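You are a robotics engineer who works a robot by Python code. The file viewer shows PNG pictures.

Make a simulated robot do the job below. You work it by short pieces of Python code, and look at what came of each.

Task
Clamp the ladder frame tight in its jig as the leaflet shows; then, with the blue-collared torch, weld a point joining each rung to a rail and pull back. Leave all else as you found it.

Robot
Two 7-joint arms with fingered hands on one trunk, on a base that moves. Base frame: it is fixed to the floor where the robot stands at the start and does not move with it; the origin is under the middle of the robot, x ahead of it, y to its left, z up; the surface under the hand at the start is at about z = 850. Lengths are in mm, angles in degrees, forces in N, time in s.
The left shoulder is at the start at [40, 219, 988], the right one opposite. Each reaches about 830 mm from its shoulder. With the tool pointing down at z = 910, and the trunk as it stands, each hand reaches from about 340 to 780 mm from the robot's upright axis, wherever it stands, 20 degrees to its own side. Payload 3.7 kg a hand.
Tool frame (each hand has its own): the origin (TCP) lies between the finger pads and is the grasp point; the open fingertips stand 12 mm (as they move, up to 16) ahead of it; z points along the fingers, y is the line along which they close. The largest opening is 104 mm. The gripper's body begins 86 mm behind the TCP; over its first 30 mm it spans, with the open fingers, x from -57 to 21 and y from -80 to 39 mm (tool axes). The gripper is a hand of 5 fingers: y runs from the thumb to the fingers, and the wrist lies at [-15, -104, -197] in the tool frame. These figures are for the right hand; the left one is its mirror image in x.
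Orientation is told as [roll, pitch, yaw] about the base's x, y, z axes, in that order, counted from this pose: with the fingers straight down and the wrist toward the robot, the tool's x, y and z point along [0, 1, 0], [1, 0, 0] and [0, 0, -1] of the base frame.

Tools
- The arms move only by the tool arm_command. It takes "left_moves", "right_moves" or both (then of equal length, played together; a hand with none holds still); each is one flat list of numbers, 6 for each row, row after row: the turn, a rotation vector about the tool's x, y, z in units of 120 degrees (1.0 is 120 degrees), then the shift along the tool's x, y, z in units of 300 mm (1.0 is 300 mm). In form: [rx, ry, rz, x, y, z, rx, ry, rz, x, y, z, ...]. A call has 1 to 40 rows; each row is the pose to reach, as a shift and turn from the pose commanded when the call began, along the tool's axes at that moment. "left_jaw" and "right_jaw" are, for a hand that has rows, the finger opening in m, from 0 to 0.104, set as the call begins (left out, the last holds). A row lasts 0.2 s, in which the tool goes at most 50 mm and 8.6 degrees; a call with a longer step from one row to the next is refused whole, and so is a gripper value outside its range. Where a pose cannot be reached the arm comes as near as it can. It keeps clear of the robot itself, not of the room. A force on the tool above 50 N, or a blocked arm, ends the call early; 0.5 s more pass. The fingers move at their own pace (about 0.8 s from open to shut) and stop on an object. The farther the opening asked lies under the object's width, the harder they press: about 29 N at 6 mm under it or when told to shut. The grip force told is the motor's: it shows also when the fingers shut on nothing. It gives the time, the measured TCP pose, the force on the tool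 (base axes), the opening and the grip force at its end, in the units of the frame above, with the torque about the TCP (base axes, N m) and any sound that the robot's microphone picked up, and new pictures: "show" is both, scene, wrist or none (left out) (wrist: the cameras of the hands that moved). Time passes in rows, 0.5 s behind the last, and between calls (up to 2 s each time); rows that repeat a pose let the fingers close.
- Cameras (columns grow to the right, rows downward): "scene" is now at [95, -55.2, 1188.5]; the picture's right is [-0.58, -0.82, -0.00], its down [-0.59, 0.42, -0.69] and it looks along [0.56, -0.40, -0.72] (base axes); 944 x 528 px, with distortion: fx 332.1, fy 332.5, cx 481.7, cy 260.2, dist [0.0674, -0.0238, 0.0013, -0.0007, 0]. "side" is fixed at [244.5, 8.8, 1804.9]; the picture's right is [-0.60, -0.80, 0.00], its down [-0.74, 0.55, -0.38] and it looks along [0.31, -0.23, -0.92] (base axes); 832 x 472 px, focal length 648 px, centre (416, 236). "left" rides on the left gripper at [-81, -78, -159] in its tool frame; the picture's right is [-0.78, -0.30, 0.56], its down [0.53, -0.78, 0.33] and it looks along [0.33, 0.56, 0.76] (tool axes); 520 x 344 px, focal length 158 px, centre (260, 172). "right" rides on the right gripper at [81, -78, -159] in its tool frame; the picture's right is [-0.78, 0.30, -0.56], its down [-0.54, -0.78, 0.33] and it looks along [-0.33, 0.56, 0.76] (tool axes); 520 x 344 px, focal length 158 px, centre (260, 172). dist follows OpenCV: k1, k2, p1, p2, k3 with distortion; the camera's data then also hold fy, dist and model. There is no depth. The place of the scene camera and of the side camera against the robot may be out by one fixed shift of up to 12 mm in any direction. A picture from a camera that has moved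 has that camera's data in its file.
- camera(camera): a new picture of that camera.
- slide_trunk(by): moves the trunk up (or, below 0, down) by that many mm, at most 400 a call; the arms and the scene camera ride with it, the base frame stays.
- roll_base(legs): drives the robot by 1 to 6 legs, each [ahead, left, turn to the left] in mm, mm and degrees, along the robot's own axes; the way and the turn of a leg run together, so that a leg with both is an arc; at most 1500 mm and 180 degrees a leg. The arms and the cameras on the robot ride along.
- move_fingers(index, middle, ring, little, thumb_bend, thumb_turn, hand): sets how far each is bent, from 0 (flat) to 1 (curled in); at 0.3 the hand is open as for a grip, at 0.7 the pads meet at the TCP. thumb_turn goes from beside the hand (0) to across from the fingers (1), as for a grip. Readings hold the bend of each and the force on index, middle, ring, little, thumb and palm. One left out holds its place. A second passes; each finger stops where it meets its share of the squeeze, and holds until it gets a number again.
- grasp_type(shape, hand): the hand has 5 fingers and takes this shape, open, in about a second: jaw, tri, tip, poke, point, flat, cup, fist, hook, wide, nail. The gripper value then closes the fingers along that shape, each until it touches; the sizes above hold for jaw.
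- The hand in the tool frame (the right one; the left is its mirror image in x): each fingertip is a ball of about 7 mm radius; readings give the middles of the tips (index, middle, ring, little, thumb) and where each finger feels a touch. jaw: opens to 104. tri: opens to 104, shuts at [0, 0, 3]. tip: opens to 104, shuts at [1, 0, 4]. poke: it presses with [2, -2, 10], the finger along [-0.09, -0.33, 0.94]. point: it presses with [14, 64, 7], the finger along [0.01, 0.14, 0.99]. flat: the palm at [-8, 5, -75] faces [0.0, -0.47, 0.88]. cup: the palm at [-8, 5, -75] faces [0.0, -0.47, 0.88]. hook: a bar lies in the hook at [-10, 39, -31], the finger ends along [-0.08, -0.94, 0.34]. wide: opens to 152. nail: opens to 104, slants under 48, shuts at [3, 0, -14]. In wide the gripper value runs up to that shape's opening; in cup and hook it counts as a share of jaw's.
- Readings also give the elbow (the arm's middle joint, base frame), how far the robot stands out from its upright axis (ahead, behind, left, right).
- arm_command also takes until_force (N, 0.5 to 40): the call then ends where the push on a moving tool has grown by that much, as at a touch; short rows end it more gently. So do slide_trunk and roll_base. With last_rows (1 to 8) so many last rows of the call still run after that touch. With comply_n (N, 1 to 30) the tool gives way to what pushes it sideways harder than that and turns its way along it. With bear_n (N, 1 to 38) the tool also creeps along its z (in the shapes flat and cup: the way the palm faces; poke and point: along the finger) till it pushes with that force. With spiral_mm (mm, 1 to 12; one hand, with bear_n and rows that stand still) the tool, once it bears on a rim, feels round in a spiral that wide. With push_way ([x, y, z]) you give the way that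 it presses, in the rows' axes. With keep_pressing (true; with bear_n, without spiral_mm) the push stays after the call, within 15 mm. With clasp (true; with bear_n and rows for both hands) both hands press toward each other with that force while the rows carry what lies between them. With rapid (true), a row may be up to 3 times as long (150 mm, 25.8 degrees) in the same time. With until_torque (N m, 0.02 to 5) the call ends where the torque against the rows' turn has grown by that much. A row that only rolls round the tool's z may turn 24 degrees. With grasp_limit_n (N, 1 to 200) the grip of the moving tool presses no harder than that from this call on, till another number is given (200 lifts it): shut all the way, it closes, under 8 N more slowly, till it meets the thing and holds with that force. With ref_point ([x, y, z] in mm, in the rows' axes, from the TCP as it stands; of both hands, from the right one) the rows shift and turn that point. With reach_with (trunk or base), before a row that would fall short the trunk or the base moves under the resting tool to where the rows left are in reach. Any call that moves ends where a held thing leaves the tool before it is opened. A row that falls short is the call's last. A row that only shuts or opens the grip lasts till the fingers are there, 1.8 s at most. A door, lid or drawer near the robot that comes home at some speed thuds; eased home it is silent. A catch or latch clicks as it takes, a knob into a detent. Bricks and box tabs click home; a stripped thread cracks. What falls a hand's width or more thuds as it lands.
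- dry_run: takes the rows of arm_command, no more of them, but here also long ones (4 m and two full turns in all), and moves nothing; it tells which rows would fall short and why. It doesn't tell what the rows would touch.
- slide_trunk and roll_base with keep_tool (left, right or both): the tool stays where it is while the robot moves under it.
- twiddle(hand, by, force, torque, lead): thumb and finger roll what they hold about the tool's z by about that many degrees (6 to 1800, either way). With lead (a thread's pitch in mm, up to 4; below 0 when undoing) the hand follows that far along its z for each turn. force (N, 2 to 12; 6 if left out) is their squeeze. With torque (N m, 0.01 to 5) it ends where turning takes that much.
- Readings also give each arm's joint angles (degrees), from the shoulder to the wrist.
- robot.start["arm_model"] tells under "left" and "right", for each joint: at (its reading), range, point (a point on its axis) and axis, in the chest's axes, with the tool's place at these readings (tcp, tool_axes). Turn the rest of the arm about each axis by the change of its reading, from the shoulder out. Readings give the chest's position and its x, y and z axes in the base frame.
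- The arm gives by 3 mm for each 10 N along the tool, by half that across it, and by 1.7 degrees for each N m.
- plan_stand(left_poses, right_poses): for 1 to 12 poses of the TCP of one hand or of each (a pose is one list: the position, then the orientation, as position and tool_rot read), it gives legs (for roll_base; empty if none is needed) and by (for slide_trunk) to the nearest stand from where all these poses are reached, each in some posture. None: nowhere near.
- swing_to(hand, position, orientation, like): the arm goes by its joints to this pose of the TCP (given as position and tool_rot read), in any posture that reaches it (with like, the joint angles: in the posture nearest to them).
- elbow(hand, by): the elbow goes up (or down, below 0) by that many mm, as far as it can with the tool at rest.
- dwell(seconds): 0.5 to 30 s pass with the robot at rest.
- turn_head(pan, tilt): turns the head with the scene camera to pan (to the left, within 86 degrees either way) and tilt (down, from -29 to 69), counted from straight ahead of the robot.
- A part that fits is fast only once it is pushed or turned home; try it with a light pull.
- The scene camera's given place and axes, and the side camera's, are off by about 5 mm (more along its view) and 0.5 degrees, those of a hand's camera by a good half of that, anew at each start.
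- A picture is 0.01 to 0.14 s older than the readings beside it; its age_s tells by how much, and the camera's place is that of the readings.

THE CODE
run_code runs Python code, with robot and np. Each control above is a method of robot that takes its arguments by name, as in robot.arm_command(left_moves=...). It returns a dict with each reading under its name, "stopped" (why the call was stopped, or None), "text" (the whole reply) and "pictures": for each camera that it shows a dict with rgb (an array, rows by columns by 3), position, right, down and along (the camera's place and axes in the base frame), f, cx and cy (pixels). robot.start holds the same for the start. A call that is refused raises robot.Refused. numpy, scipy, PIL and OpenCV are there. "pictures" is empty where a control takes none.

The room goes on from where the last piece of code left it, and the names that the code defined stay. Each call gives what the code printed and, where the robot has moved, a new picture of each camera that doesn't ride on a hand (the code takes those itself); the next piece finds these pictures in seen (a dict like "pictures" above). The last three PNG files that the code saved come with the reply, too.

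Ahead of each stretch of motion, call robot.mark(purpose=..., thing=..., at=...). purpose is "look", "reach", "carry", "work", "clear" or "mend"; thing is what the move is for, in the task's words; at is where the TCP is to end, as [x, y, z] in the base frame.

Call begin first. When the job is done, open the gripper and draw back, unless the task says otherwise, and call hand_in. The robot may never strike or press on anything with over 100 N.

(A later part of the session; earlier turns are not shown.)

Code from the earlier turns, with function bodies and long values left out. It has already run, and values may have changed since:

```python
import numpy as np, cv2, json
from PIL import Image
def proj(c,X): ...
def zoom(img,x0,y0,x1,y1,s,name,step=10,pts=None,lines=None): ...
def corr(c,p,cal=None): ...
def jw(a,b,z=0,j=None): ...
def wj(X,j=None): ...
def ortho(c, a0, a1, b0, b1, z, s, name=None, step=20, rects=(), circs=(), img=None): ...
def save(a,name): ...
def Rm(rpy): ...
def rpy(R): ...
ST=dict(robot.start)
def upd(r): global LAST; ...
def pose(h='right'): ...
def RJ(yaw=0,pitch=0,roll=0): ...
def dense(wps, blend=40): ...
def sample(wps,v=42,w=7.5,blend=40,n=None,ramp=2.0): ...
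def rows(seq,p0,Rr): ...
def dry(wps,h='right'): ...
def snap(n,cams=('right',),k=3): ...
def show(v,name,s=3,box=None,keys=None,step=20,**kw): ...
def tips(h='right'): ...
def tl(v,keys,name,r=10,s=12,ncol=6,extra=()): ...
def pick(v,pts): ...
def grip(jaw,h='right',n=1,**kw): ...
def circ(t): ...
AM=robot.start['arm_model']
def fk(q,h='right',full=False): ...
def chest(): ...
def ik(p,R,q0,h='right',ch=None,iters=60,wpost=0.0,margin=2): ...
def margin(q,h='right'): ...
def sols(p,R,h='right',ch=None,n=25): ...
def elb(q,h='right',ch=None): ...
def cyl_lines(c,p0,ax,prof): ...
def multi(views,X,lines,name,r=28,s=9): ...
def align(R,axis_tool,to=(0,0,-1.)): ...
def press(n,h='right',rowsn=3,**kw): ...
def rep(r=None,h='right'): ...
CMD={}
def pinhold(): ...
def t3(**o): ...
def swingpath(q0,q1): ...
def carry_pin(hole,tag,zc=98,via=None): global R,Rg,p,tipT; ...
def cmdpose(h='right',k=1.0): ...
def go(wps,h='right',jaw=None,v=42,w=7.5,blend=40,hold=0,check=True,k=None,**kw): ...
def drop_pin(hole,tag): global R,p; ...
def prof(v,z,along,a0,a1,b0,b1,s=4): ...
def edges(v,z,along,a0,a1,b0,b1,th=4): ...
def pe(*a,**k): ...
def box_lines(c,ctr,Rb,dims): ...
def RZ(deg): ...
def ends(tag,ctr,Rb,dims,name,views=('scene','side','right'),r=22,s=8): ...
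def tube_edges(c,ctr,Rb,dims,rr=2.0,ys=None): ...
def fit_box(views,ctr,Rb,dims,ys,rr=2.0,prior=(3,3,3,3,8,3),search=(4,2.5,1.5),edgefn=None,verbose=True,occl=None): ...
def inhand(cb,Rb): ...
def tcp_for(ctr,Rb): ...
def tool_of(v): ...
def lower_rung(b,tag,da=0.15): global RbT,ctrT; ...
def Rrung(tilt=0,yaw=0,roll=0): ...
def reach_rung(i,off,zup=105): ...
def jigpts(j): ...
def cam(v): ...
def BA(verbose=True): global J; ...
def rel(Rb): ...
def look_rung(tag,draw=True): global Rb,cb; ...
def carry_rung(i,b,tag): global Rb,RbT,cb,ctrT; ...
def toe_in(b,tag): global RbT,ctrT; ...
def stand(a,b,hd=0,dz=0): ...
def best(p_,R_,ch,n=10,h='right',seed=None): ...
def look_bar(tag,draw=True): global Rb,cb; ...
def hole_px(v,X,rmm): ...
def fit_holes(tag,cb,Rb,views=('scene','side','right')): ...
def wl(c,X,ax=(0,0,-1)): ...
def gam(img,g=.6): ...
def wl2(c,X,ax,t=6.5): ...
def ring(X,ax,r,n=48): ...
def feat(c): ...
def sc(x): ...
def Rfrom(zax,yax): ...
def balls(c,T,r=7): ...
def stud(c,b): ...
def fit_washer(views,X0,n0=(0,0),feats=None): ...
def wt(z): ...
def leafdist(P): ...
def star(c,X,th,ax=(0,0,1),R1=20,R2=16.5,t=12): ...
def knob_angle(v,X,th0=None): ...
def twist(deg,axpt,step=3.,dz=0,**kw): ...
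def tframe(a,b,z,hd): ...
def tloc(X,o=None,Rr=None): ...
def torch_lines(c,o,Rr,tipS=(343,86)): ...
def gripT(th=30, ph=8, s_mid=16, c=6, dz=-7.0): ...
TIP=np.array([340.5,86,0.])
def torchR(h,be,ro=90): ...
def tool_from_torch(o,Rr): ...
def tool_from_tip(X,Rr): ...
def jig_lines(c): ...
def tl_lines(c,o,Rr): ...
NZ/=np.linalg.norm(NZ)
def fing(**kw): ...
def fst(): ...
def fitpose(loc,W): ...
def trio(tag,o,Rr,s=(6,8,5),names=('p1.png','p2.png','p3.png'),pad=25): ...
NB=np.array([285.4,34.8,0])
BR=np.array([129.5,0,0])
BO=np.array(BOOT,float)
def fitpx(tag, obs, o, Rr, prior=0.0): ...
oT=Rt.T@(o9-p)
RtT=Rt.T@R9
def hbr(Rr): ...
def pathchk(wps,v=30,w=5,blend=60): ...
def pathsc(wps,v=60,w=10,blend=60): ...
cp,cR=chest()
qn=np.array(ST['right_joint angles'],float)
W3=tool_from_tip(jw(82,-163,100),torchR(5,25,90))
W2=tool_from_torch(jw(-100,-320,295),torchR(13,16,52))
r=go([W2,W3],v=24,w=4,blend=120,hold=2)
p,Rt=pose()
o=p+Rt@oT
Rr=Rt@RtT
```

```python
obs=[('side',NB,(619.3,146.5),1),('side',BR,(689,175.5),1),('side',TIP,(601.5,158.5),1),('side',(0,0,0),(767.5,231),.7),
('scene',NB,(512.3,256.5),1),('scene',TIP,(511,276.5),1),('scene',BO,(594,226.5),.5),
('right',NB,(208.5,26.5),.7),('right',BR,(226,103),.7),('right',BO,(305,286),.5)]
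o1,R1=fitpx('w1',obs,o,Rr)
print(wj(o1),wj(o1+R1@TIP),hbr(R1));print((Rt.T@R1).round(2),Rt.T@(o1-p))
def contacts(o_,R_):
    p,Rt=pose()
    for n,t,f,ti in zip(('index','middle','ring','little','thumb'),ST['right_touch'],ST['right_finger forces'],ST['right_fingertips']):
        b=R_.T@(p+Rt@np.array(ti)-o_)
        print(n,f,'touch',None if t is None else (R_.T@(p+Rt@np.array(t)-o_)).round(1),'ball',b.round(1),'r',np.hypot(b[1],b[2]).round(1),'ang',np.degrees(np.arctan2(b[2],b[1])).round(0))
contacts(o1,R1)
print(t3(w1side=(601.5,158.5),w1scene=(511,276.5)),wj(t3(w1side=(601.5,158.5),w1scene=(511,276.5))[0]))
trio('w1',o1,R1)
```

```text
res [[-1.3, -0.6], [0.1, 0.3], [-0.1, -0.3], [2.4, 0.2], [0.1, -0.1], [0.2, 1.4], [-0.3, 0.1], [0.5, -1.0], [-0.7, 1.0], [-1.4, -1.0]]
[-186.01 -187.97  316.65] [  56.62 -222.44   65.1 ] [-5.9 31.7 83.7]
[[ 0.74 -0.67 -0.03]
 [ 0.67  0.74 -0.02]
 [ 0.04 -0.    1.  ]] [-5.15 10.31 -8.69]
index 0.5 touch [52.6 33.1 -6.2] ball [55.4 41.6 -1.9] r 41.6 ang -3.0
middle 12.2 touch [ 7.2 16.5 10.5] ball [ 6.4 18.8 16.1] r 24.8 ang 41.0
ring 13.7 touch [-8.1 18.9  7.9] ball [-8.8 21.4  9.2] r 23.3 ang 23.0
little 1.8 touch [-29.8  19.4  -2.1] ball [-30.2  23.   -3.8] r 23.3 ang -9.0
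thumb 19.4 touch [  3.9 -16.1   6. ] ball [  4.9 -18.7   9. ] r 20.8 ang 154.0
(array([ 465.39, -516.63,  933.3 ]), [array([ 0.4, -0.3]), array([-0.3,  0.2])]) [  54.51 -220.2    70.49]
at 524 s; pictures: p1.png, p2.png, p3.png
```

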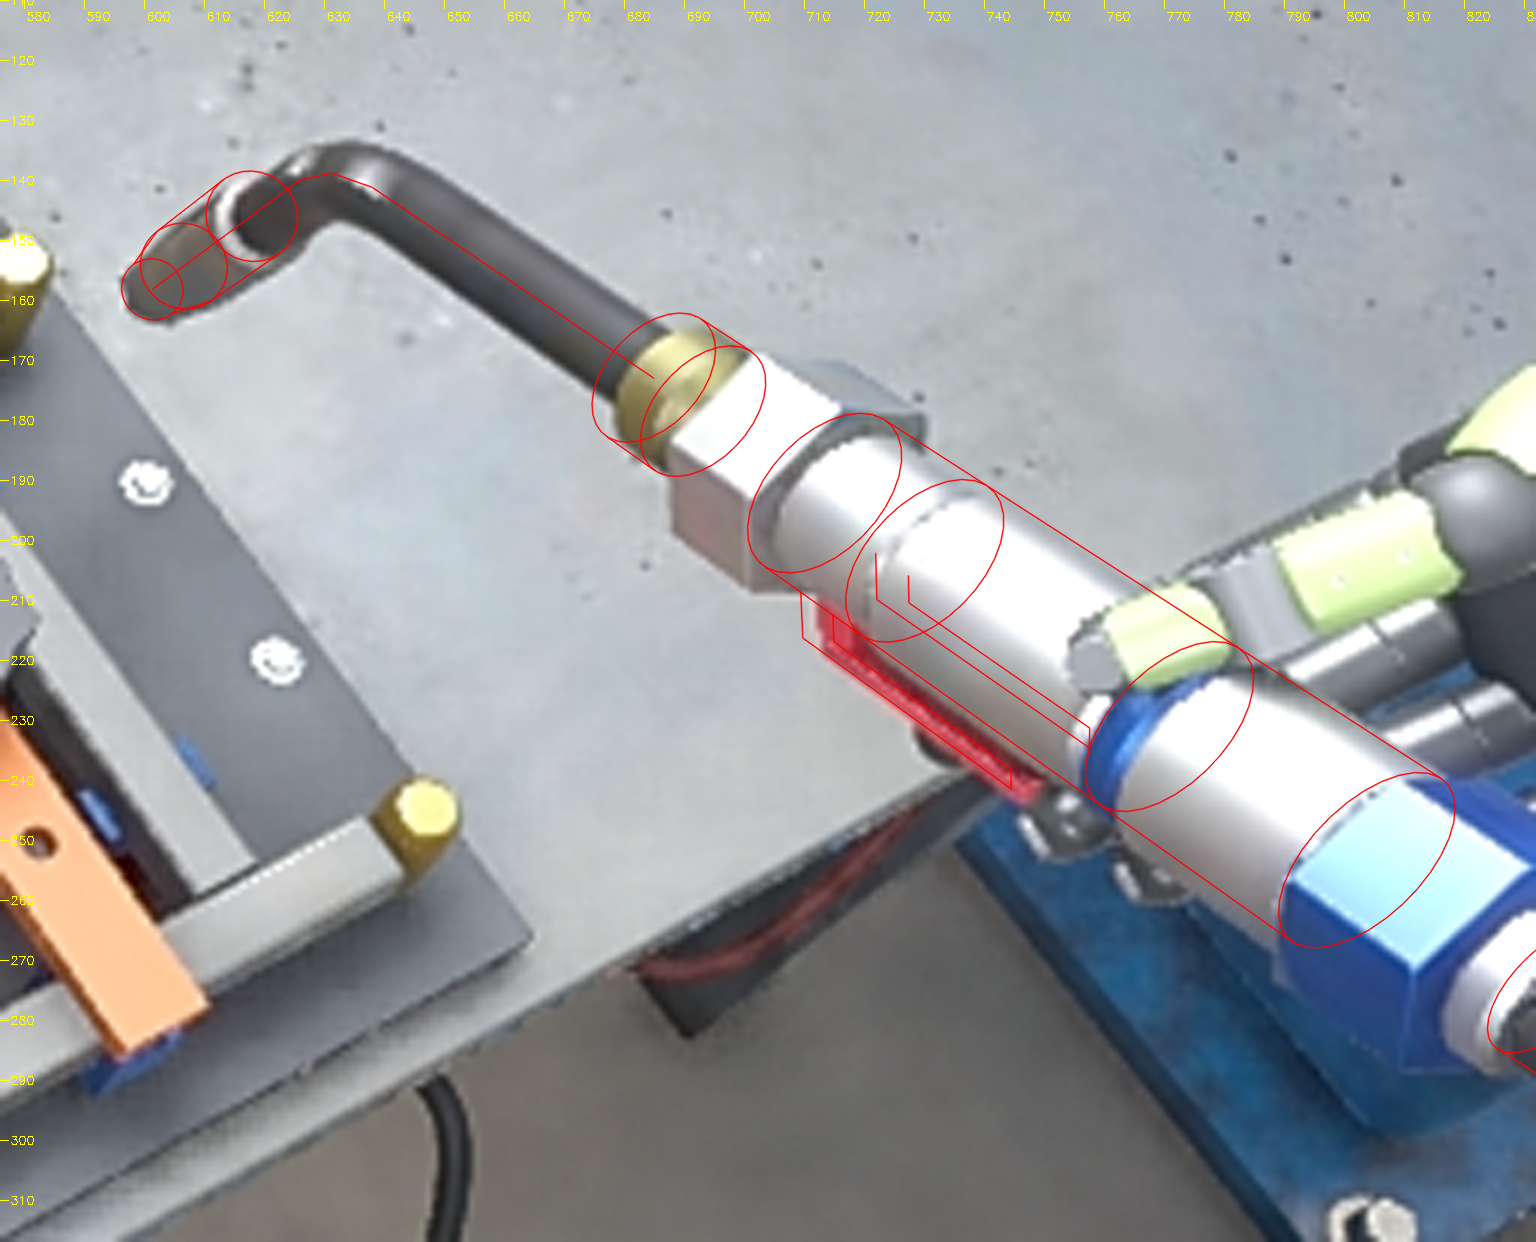

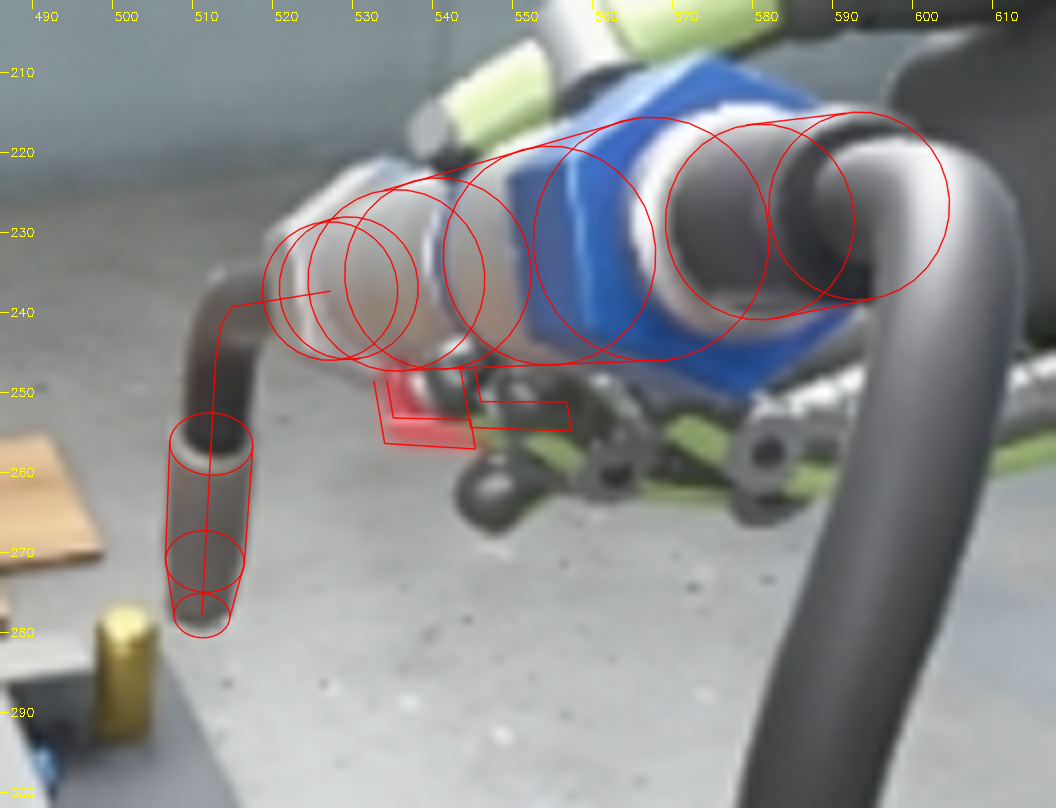

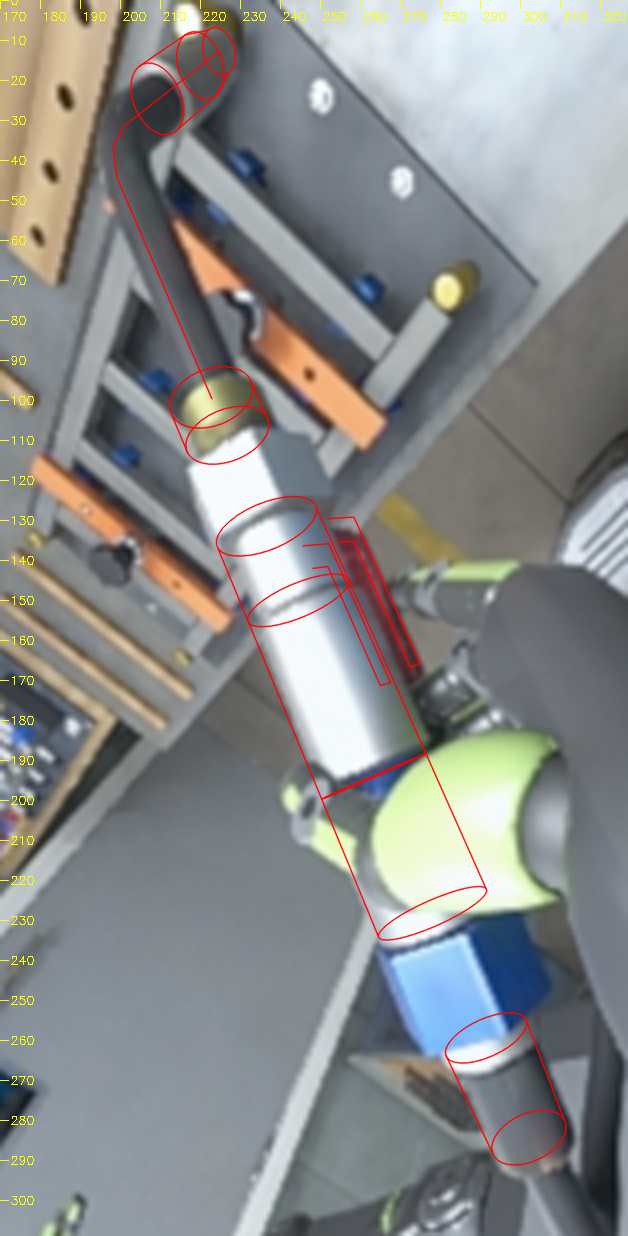

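```python
oT=Rt.T@(o1-p);RtT=Rt.T@R1
robot.mark(purpose='work',thing='torch trigger, take up its slack',at=[float(x) for x in p])
fing(index=.19)
snap('w2',('right','scene','side'))
def nose(tag,o_,R_,name='p1.png',s=10,r=36,extra=None):
    T=[]
    X=o_+R_@(TIP-NZ*25)
    for v in('side','scene','right'):
        c=cam(tag+v);u,w=proj(c,X)[0];Hh,W=c['rgb'].shape[:2];rr=r if v!='scene' else int(r*.75);ss=s*r//rr
        x0=int(np.clip(u-rr,0,W-2*rr));y0=int(np.clip(w-rr,0,Hh-2*rr))
        L=cyl_lines(c,o_+R_@TIP,-R_@NZ,[(0,8),(25,11),(75,11)])+(extra(c) if extra else [])
        im=np.vstack([zoom(gam(c['rgb'],.8),x0,y0,x0+2*rr,y0+2*rr,ss,None),zoom(gam(c['rgb'],.8),x0,y0,x0+2*rr,y0+2*rr,ss,None,lines=L)])
        T.append(im)
    H=max(t.shape[0] for t in T);T=[np.pad(t,((0,H-t.shape[0]),(0,0),(0,0))) for t in T]
    Image.fromarray(np.hstack(T)).save(name)
p,Rt=pose();o=p+Rt@oT;Rr=Rt@RtT
trio('w2',o,Rr)
```

```text
t 524.8 | jig [-181.8 -178.2  326.7] rot [ 58.3  77.6 -35.6] F [0.1, 0.1, -10.5] T [-0.02, -0.08, 0.03] gap 60.8 grip 25.1 ff [3.5, 12.1, 12.7, 1.9, 20.1, 0.0]  
     {'right_mean force': [-0.18, -0.14, -11.08], 'right_touch': [[11.8, 64.9, -10.7], [-10.2, 27.5, 3.3], [-23.5, 18.3, -1.2], [-40.1, 6.2, -10.0], [8.3, 1.1, -1.6]]}
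   bend [0.17, 0.52, 0.6, 0.69, 0.74, 0.98] tips [[6.5, 74.7, -5.0], [-13.5, 28.2, 7.6], [-26.3, 20.1, 0.1], [-42.4, 9.9, -11.0], [10.8, -0.5, 0.5]]
   touch [[11.8, 64.9, -10.7], [-10.2, 27.5, 3.3], [-23.5, 18.3, -1.2], [-40.1, 6.2, -10.0], [8.3, 1.1, -1.6]]
at 525 s; pictures: scene, side, p1.png, p2.png, p3.png
```

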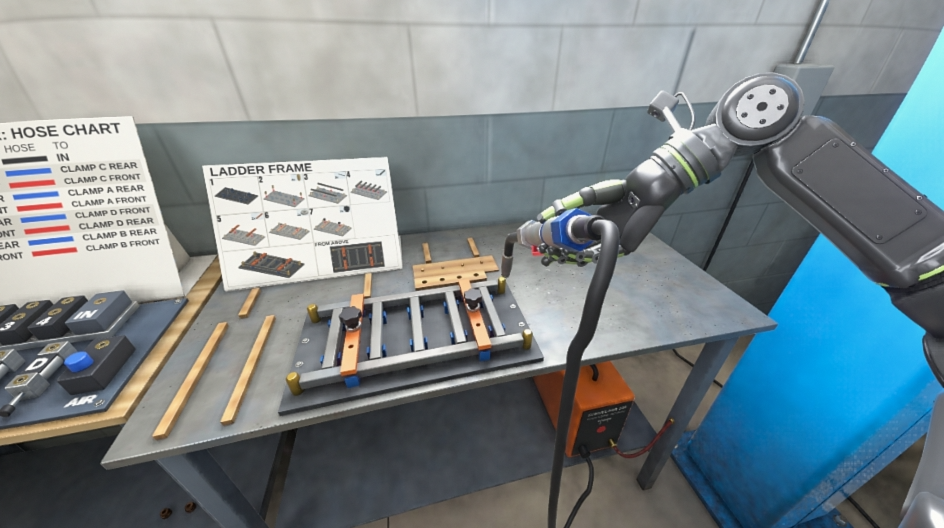

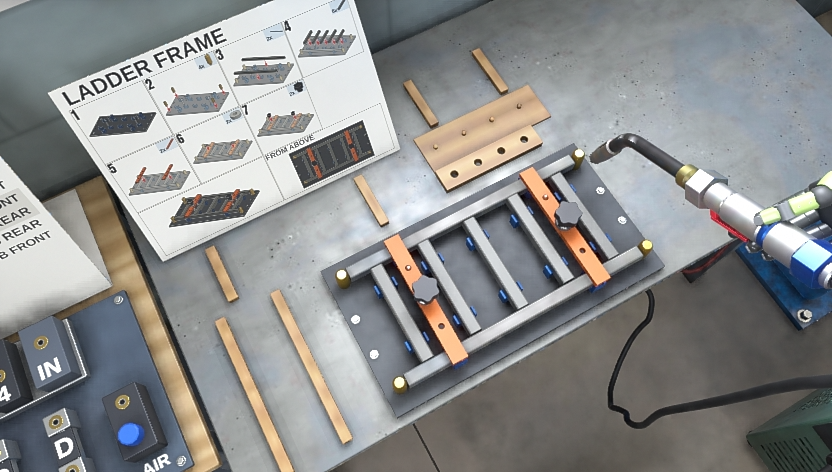

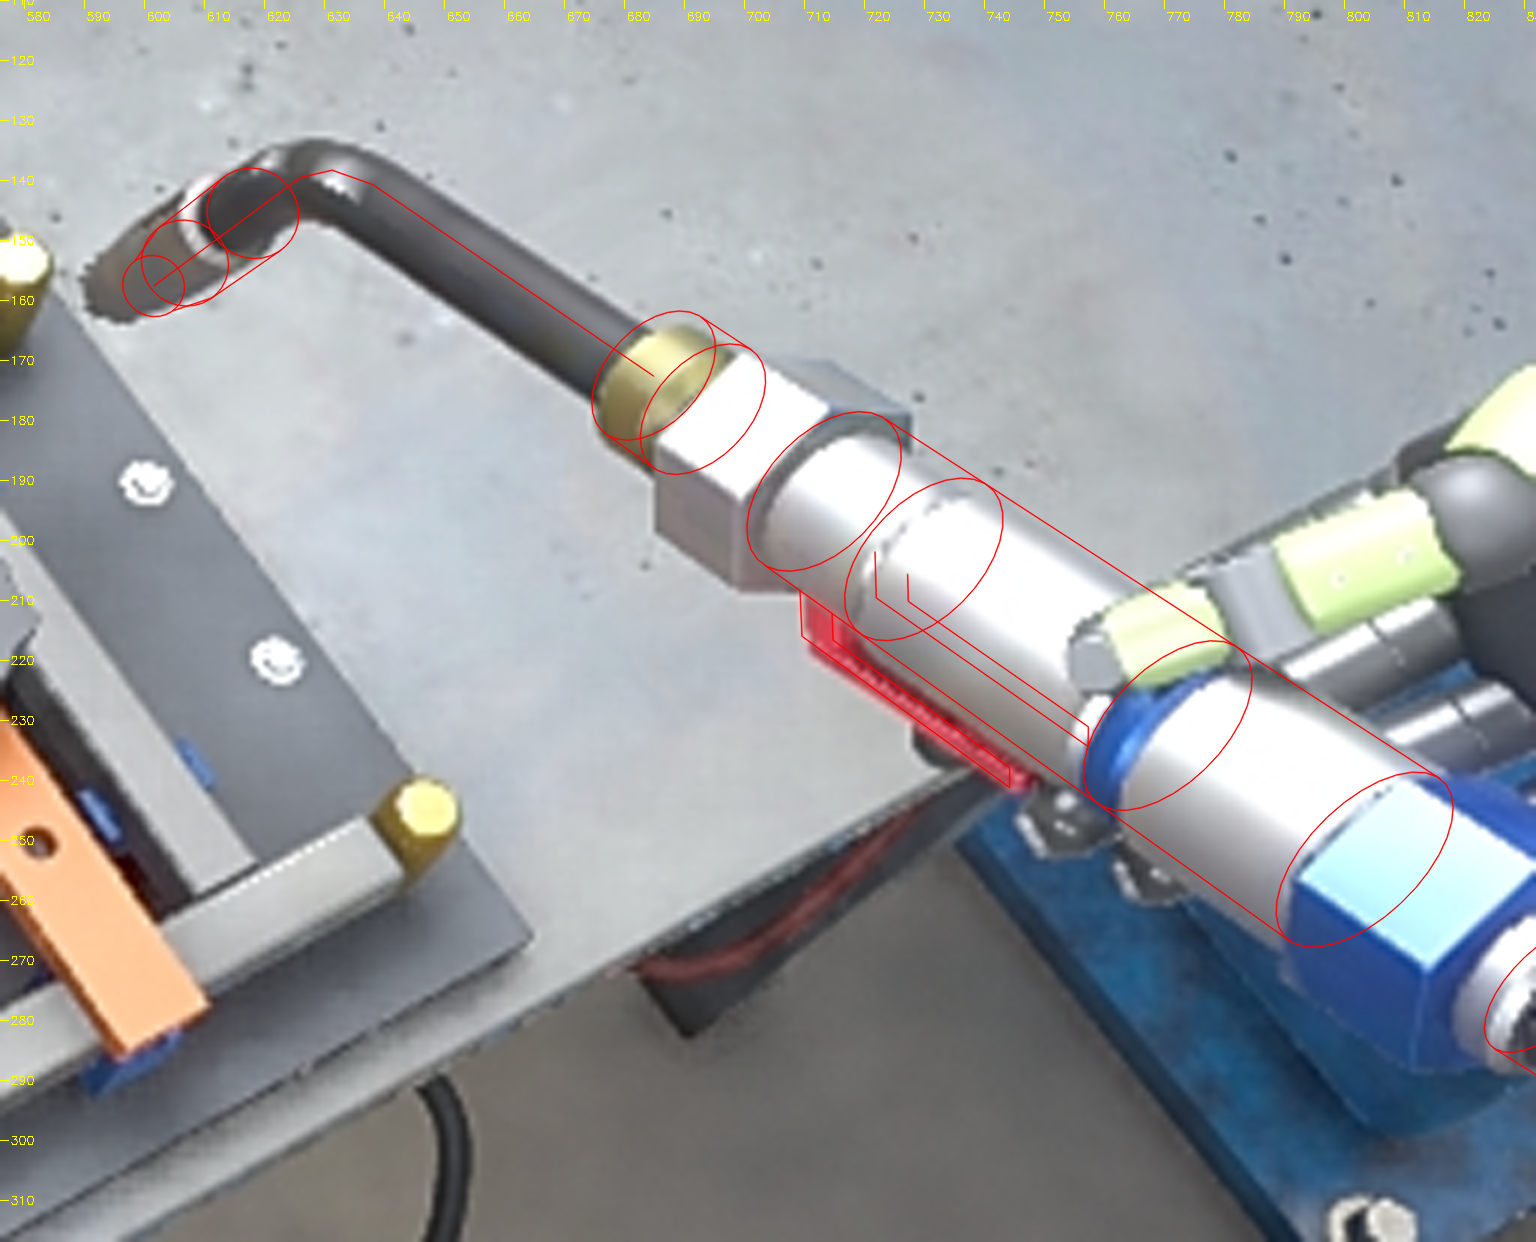

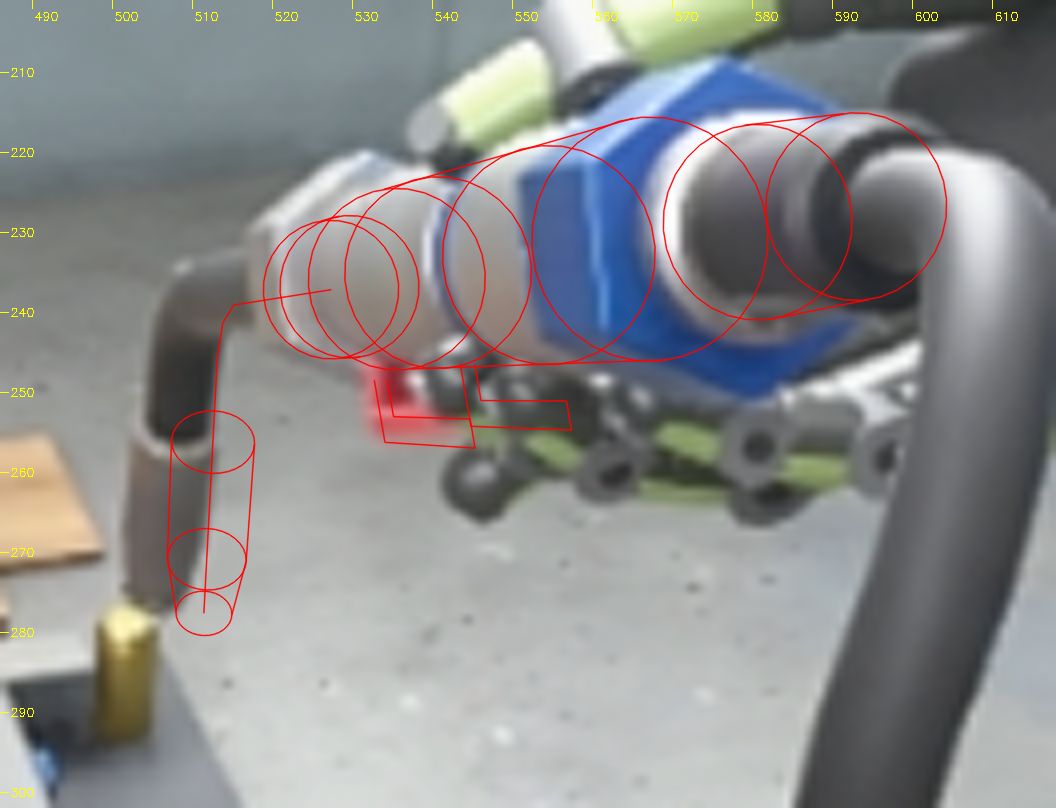

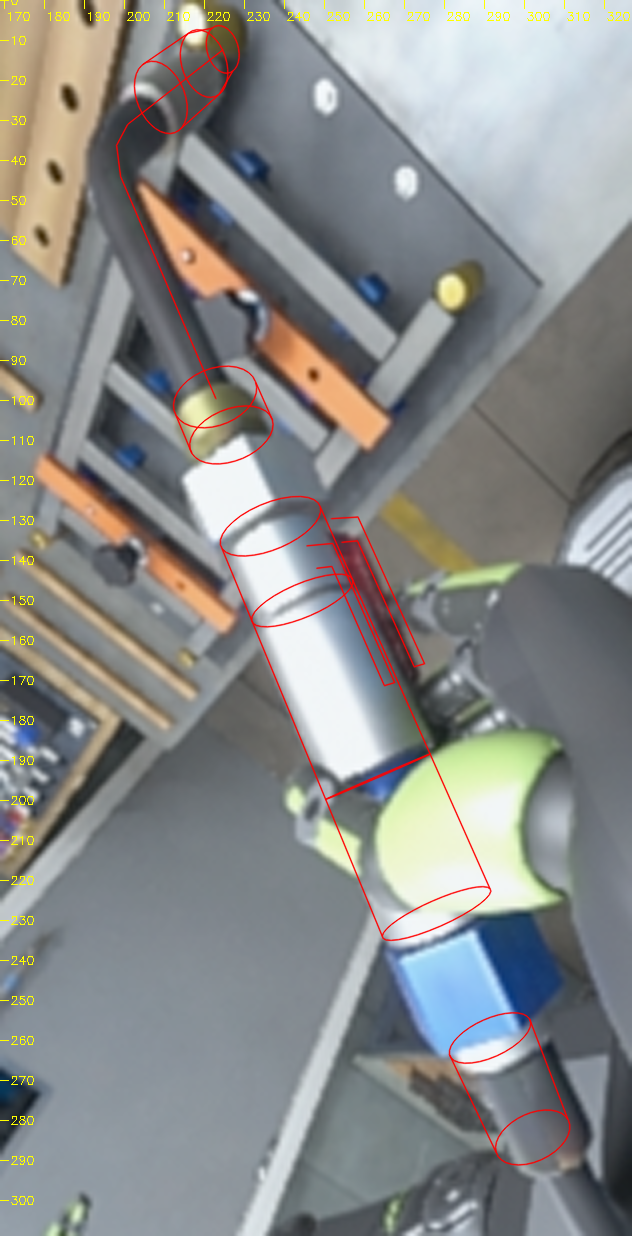

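```python
print(LAST['text'])
obs=[('side',NB,(614.3,146.0),1),('side',BR,(686,175),1),('side',TIP,(595,158.3),1),('side',(0,0,0),(767.5,231),.7),
('scene',NB,(508.2,255),1),('scene',TIP,(505.7,274.8),1),('scene',BO,(599,227.5),.5),
('right',NB,(203.5,32),.5),('right',BR,(222.5,105),.5),('right',BO,(309,286),.4)]
o2,R2=fitpx('w2',obs,o,Rr)
print(wj(o2),wj(o2+R2@TIP),hbr(R2),wj(t3(w2side=(595,158.3),w2scene=(505.7,274.8))[0]))
contacts(o2,R2)
def seamL(c,bs=(-160,-80,0,80,160)):
    L=[proj(c,[jw(79.5,b-10,32),jw(79.5,b+10,32)]) for b in bs]
    L+=[proj(c,[jw(60,b+s,32),jw(79.5,b+s,32)]) for b in bs for s in(-10,10)]
    L+=[proj(c,[jw(100.5,-200,32),jw(100.5,200,32)])]
    return L
nose('w2',o2,R2,extra=seamL)
c=cam('w2side');a=zoom(c['rgb'],330,140,600,300,7,None);b=zoom(c['rgb'],330,140,600,300,7,None,lines=seamL(c));Image.fromarray(b).save('p2.png')
c=cam('w2scene');b=zoom(c['rgb'],300,265,530,335,8,None,lines=seamL(c));a=zoom(c['rgb'],300,265,530,335,8,None);Image.fromarray(np.vstack([a,b])).save('p3.png')
```

```text
time: 524.8
left_position: [102.8, 220.3, 1290.1]
left_tool_rot: [0.0, 0.1, 0.0]
left_force: [-0.1, 0.0, -0.5]
left_mean force: [0.06, -0.08, -0.12]
left_ft_torque: [-0.01, 0.01, 0.01]
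left_finger_gap: 103.6
left_grip_force: 0.0
left_shape: jaw
left_bend: [0.3, 0.3, 0.3, 0.3, 0.3, 0.97]
left_finger forces: [0.1, 0.1, 0.1, 0.1, 0.1, 0.0]
left_fingertips: [[-6.1, 58.0, 3.0], [11.3, 58.8, 4.0], [27.4, 60.1, 0.5], [43.1, 56.7, -19.5], [0.1, -59.3, 2.4]]
left_joint angles: [154.7, 77.8, -90.2, 103.8, 102.8, -114.5, 28.7]
left_elbow: [-122.8, 344.3, 1244.0]
right_position: [237.5, -441.3, 1189.5]
right_tool_rot: [58.3, 77.6, -43.8]
right_force: [0.1, 0.1, -10.5]
right_mean force: [-0.18, -0.14, -11.08]
right_ft_torque: [-0.02, -0.08, 0.03]
right_finger_gap: 60.8
right_grip_force: 25.1
right_shape: fingers
right_bend: [0.17, 0.52, 0.6, 0.69, 0.74, 0.98]
right_finger forces: [3.5, 12.1, 12.7, 1.9, 20.1, 0.0]
right_fingertips: [[6.5, 74.7, -5.0], [-13.5, 28.2, 7.6], [-26.3, 20.1, 0.1], [-42.4, 9.9, -11.0], [10.8, -0.5, 0.5]]
right_touch: [[11.8, 64.9, -10.7], [-10.2, 27.5, 3.3], [-23.5, 18.3, -1.2], [-40.1, 6.2, -10.0], [8.3, 1.1, -1.6]]
right_joint angles: [77.5, 77.2, -46.8, 102.7, 124.8, -83.5, 129.3]
right_elbow: [-77.7, -702.8, 1159.8]
trunk travel left (down, up): [-403.0, 69.0]
robot x, y, heading: [-197.5, -179.2, -0.2]
stands out: [462.0, 342.0, 587.0, 593.0]
chest position: [-195.1, -179.4, 1165.1]
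chest axes: [[1.0, -0.0004, -0.0016], [0.0004, 1.0, 0.0006], [0.0016, -0.0006, 1.0]]
head pan, tilt: [-22.0, 32.9]
res [[-1.9, -0.4], [0.4, 0.6], [-0.3, -0.6], [2.5, 0.0], [-0.0, -0.3], [0.7, 1.4], [-1.0, -0.0], [0.7, -1.3], [0.0, 0.8], [-1.5, -0.7]]
[-185.94 -187.9   317.25] [  61.04 -211.99   68.75] [-3.8 30.9 84.9] [  57.93 -208.69   75.11]
index 3.5 touch [49.  30.2 -5.3] ball [51.9 41.1  0.2] r 41.1 ang 0.0
middle 12.1 touch [ 8.8 16.7 11.5] ball [ 7.1 19.4 16. ] r 25.1 ang 39.0
ring 12.7 touch [-7.5 18.5  8.1] ball [-8.3 21.7  9.5] r 23.7 ang 24.0
little 1.9 touch [-28.5  20.4   0.7] ball [-27.9  24.7  -0.3] r 24.7 ang -1.0
thumb 20.1 touch [  5.  -15.4   6.9] ball [  5.9 -18.2   9. ] r 20.3 ang 154.0
at 525 s; pictures: p2.png, p3.png
```

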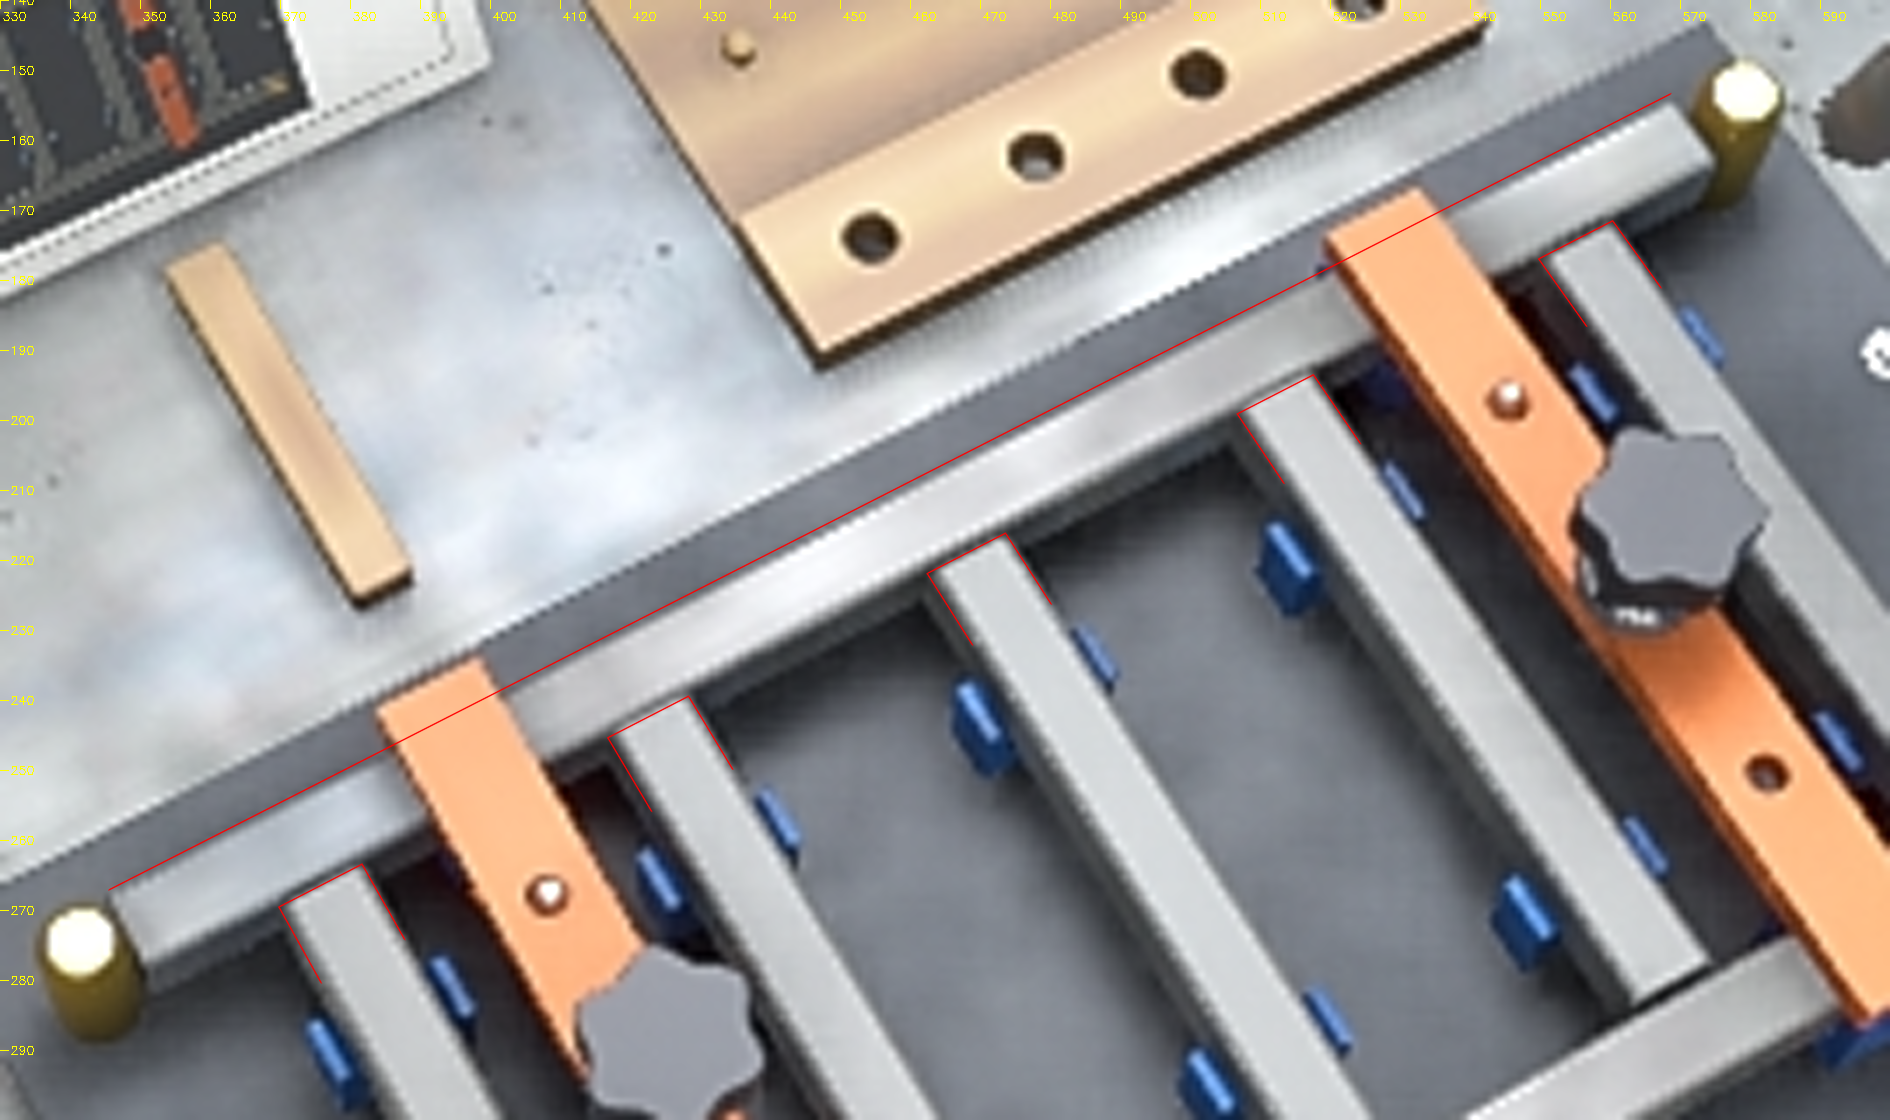

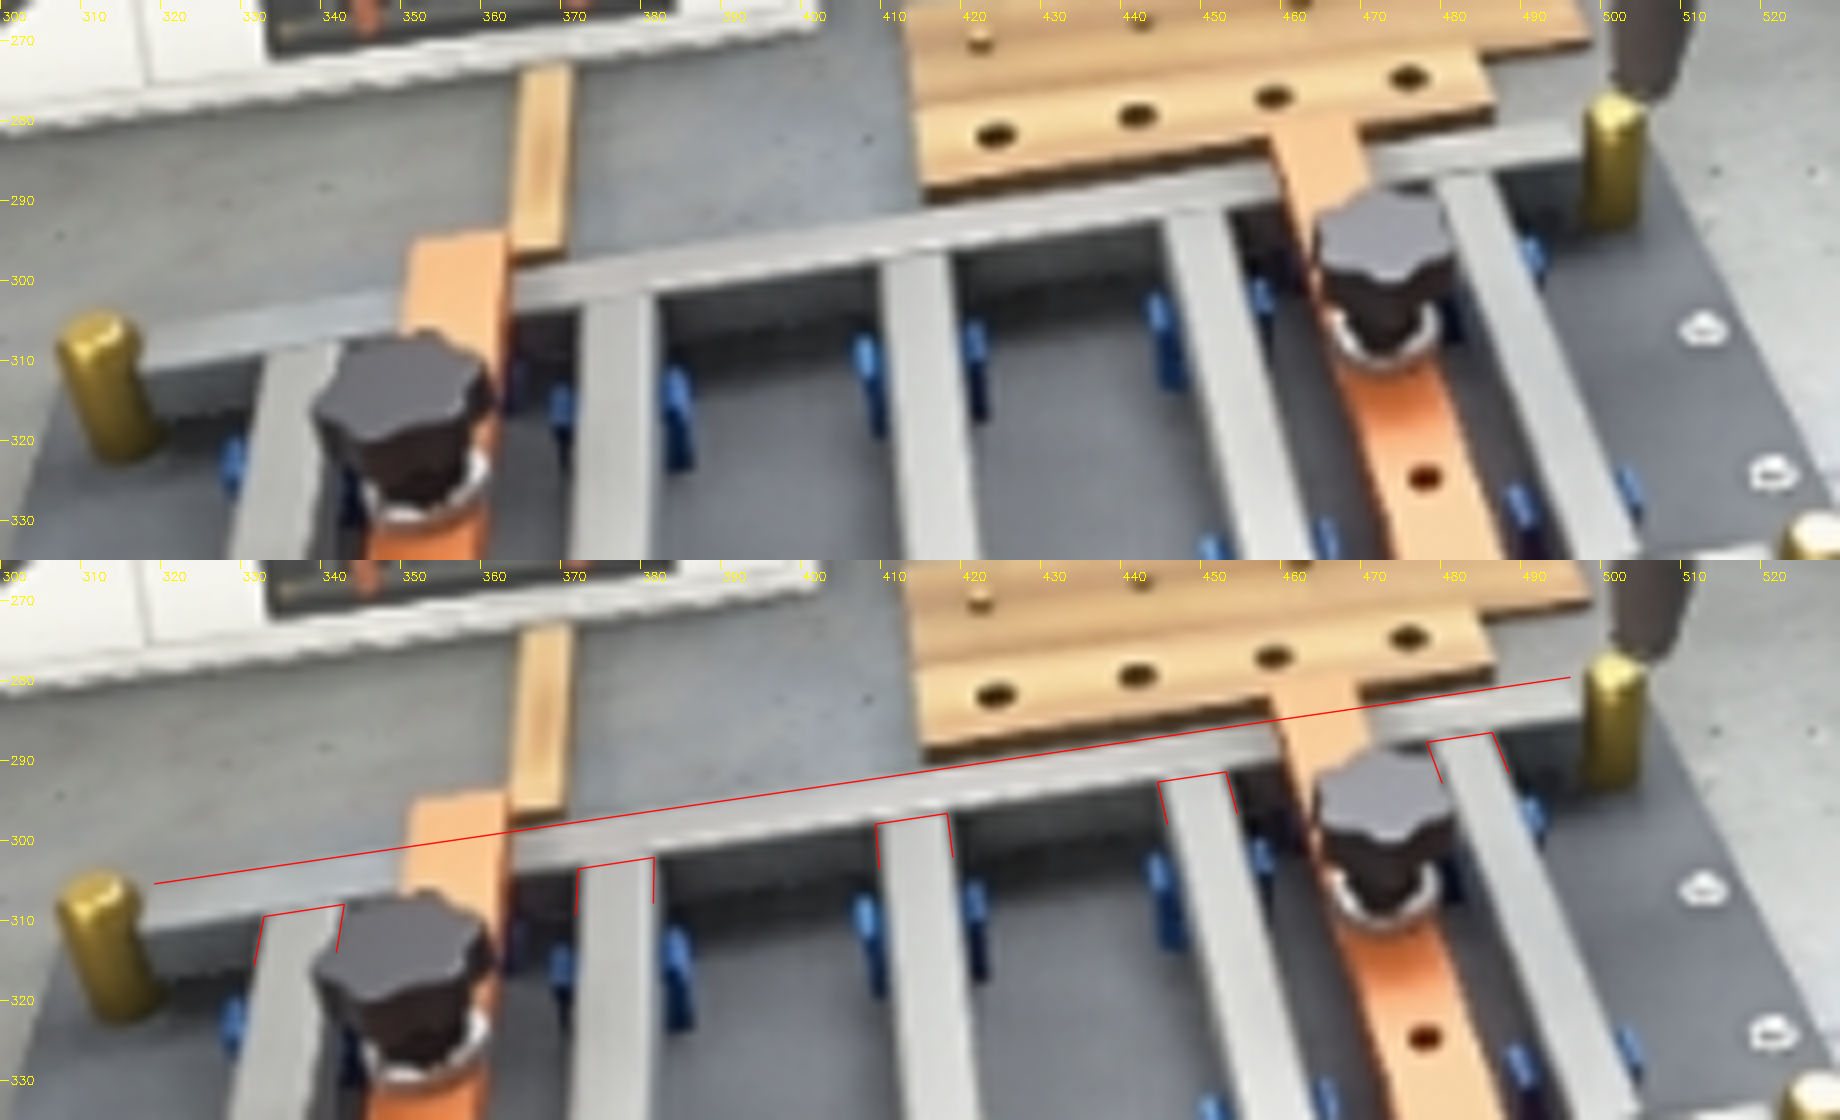

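```python
nose('w2',o2,R2,extra=seamL,s=12,r=26)
```

```text
at 525 s; pictures: p1.png
```

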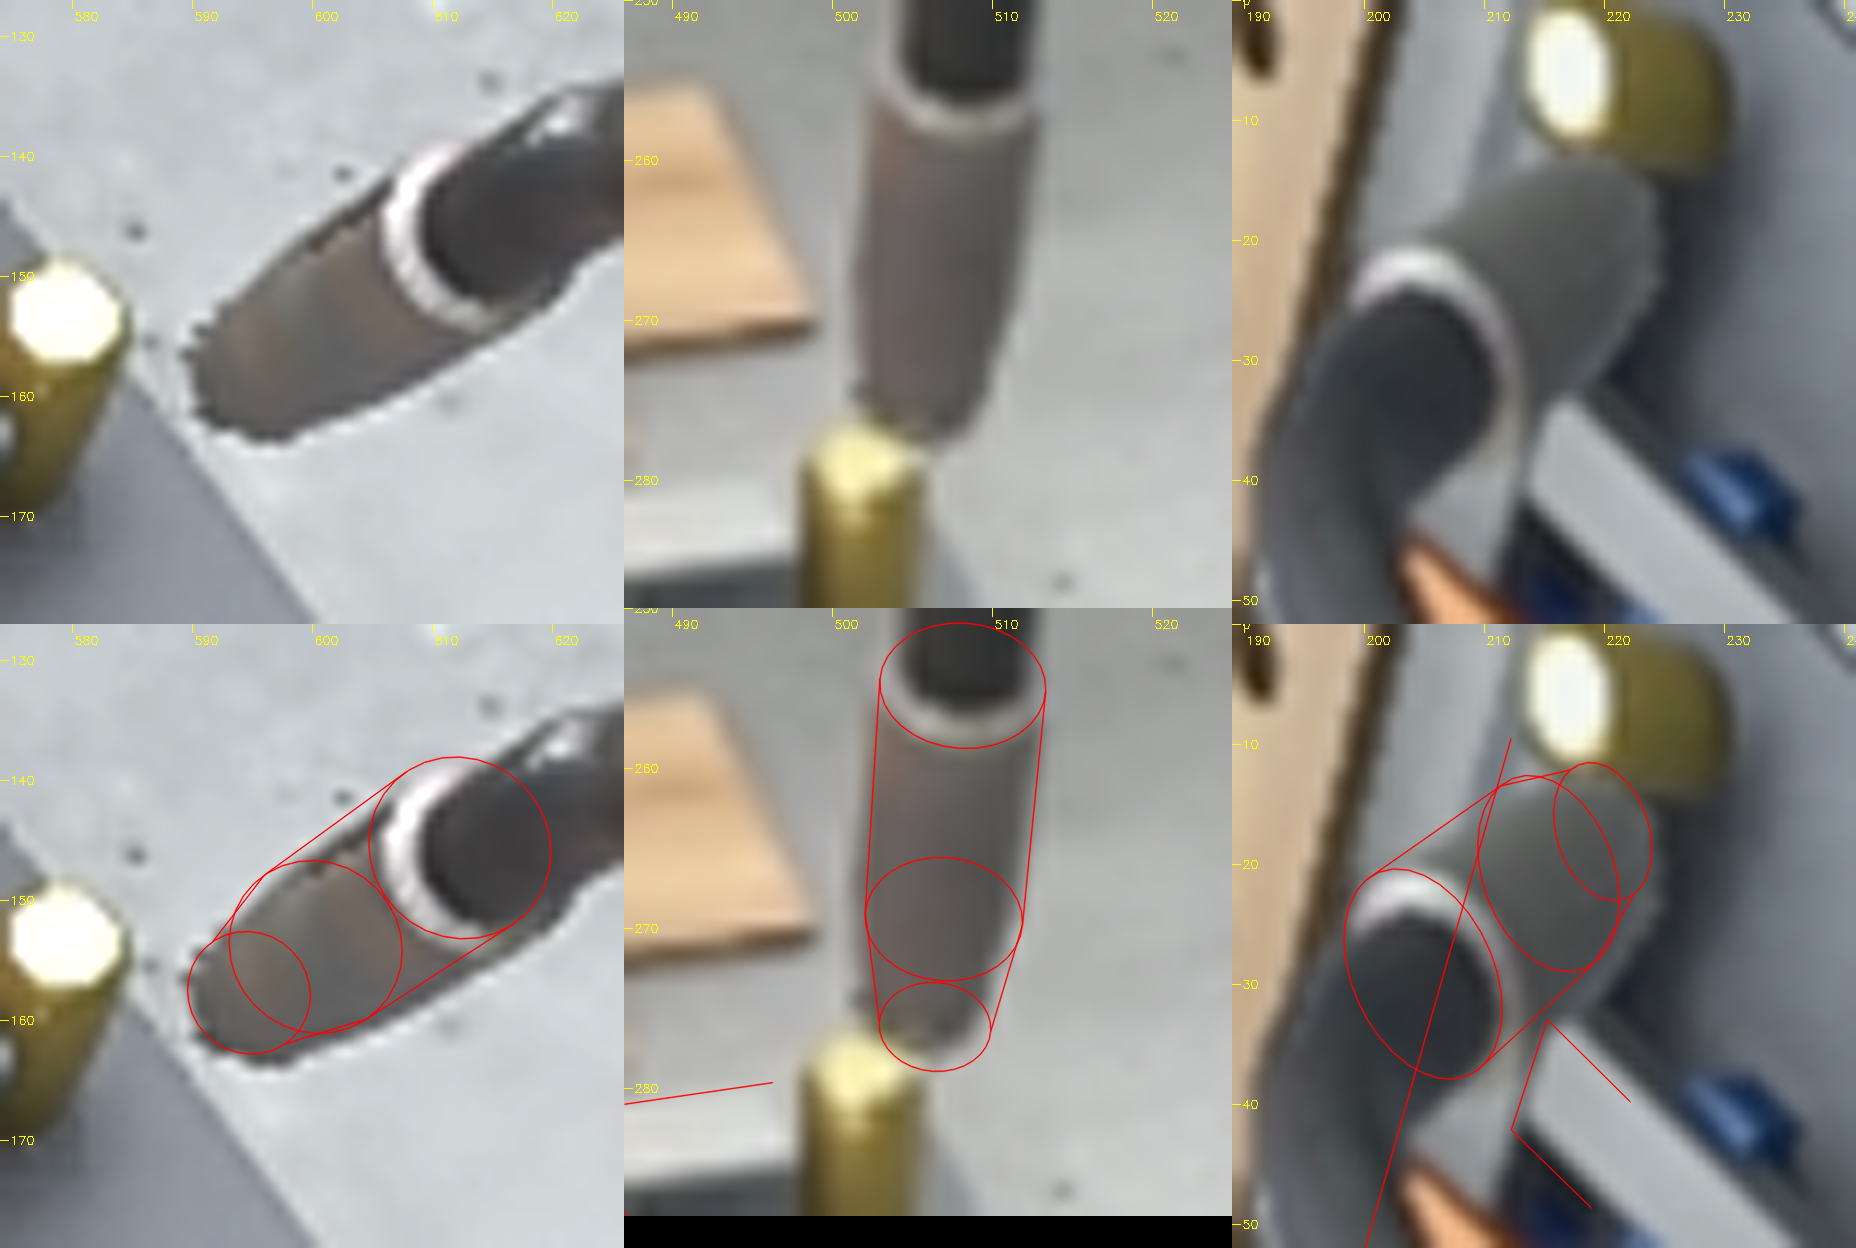

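```python
oT=Rt.T@(o2-p);RtT=Rt.T@R2
tipT=Rt.T@(jw(58.5,-209.5,73)-p)
Rw=CMD['right'][1]
def tipto(a,b,z,R_): return (jw(a,b,z)-R_@tipT,R_)
def tipnow(): 
    p,Rt=pose();return wj(p+Rt@tipT)
def look(tag,s=11,r=28):
    snap(tag,('right','scene','side'));p,Rt=pose();R_=Rt@RtT;o_=p+Rt@tipT-R_@TIP
    print('model tip',tipnow().round(1),'px',[proj(cam(tag+v),p+Rt@tipT)[0].round(1).tolist() for v in('side','scene','right')])
    nose(tag,o_,R_,extra=seamL,s=s,r=r)
Wt=tipto(77,-162,46,Rw)
robot.mark(purpose='reach',thing='seam of rung 1 and the far rail, with the torch nozzle',at=[float(x) for x in Wt[0]])
r=go([tipto(70,-172,66,Rw),Wt],v=12,w=3,blend=20,hold=3);fst()
look('w3')
```

```text
t 526.9 | jig [-162.3 -133.5  301.4] rot [ 59.7  78.2 -33.5] F [-0.5, -0.1, -11.0] T [-0.01, -0.08, 0.04] gap 60.9 grip 24.4 ff [3.4, 12.0, 12.4, 1.8, 19.8, 0.0]  
     {'right_mean force': [-0.31, -0.04, -10.77], 'right_touch': [[10.8, 64.8, -11.0], [-10.3, 26.6, 3.0], [-23.5, 18.1, -0.9], [-40.2, 5.6, -10.7], [8.0, 1.0, -0.6]]}
   bend [0.18, 0.53, 0.6, 0.7, 0.74, 0.98] tips [[7.8, 75.0, -5.6], [-13.5, 28.2, 7.6], [-26.3, 20.1, 0.1], [-44.1, 9.2, -12.2], [10.1, -1.5, -0.3]]
   touch [[10.8, 64.8, -11.0], [-10.3, 26.6, 3.0], [-23.5, 18.1, -0.9], [-40.2, 5.6, -10.7], [8.0, 1.0, -0.6]]
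model tip [  76.9 -159.1   46. ] px [[557.3, 171.6], [482.5, 283.1], [219.5, 18.7]]
at 527 s; pictures: scene, side, p1.png
```

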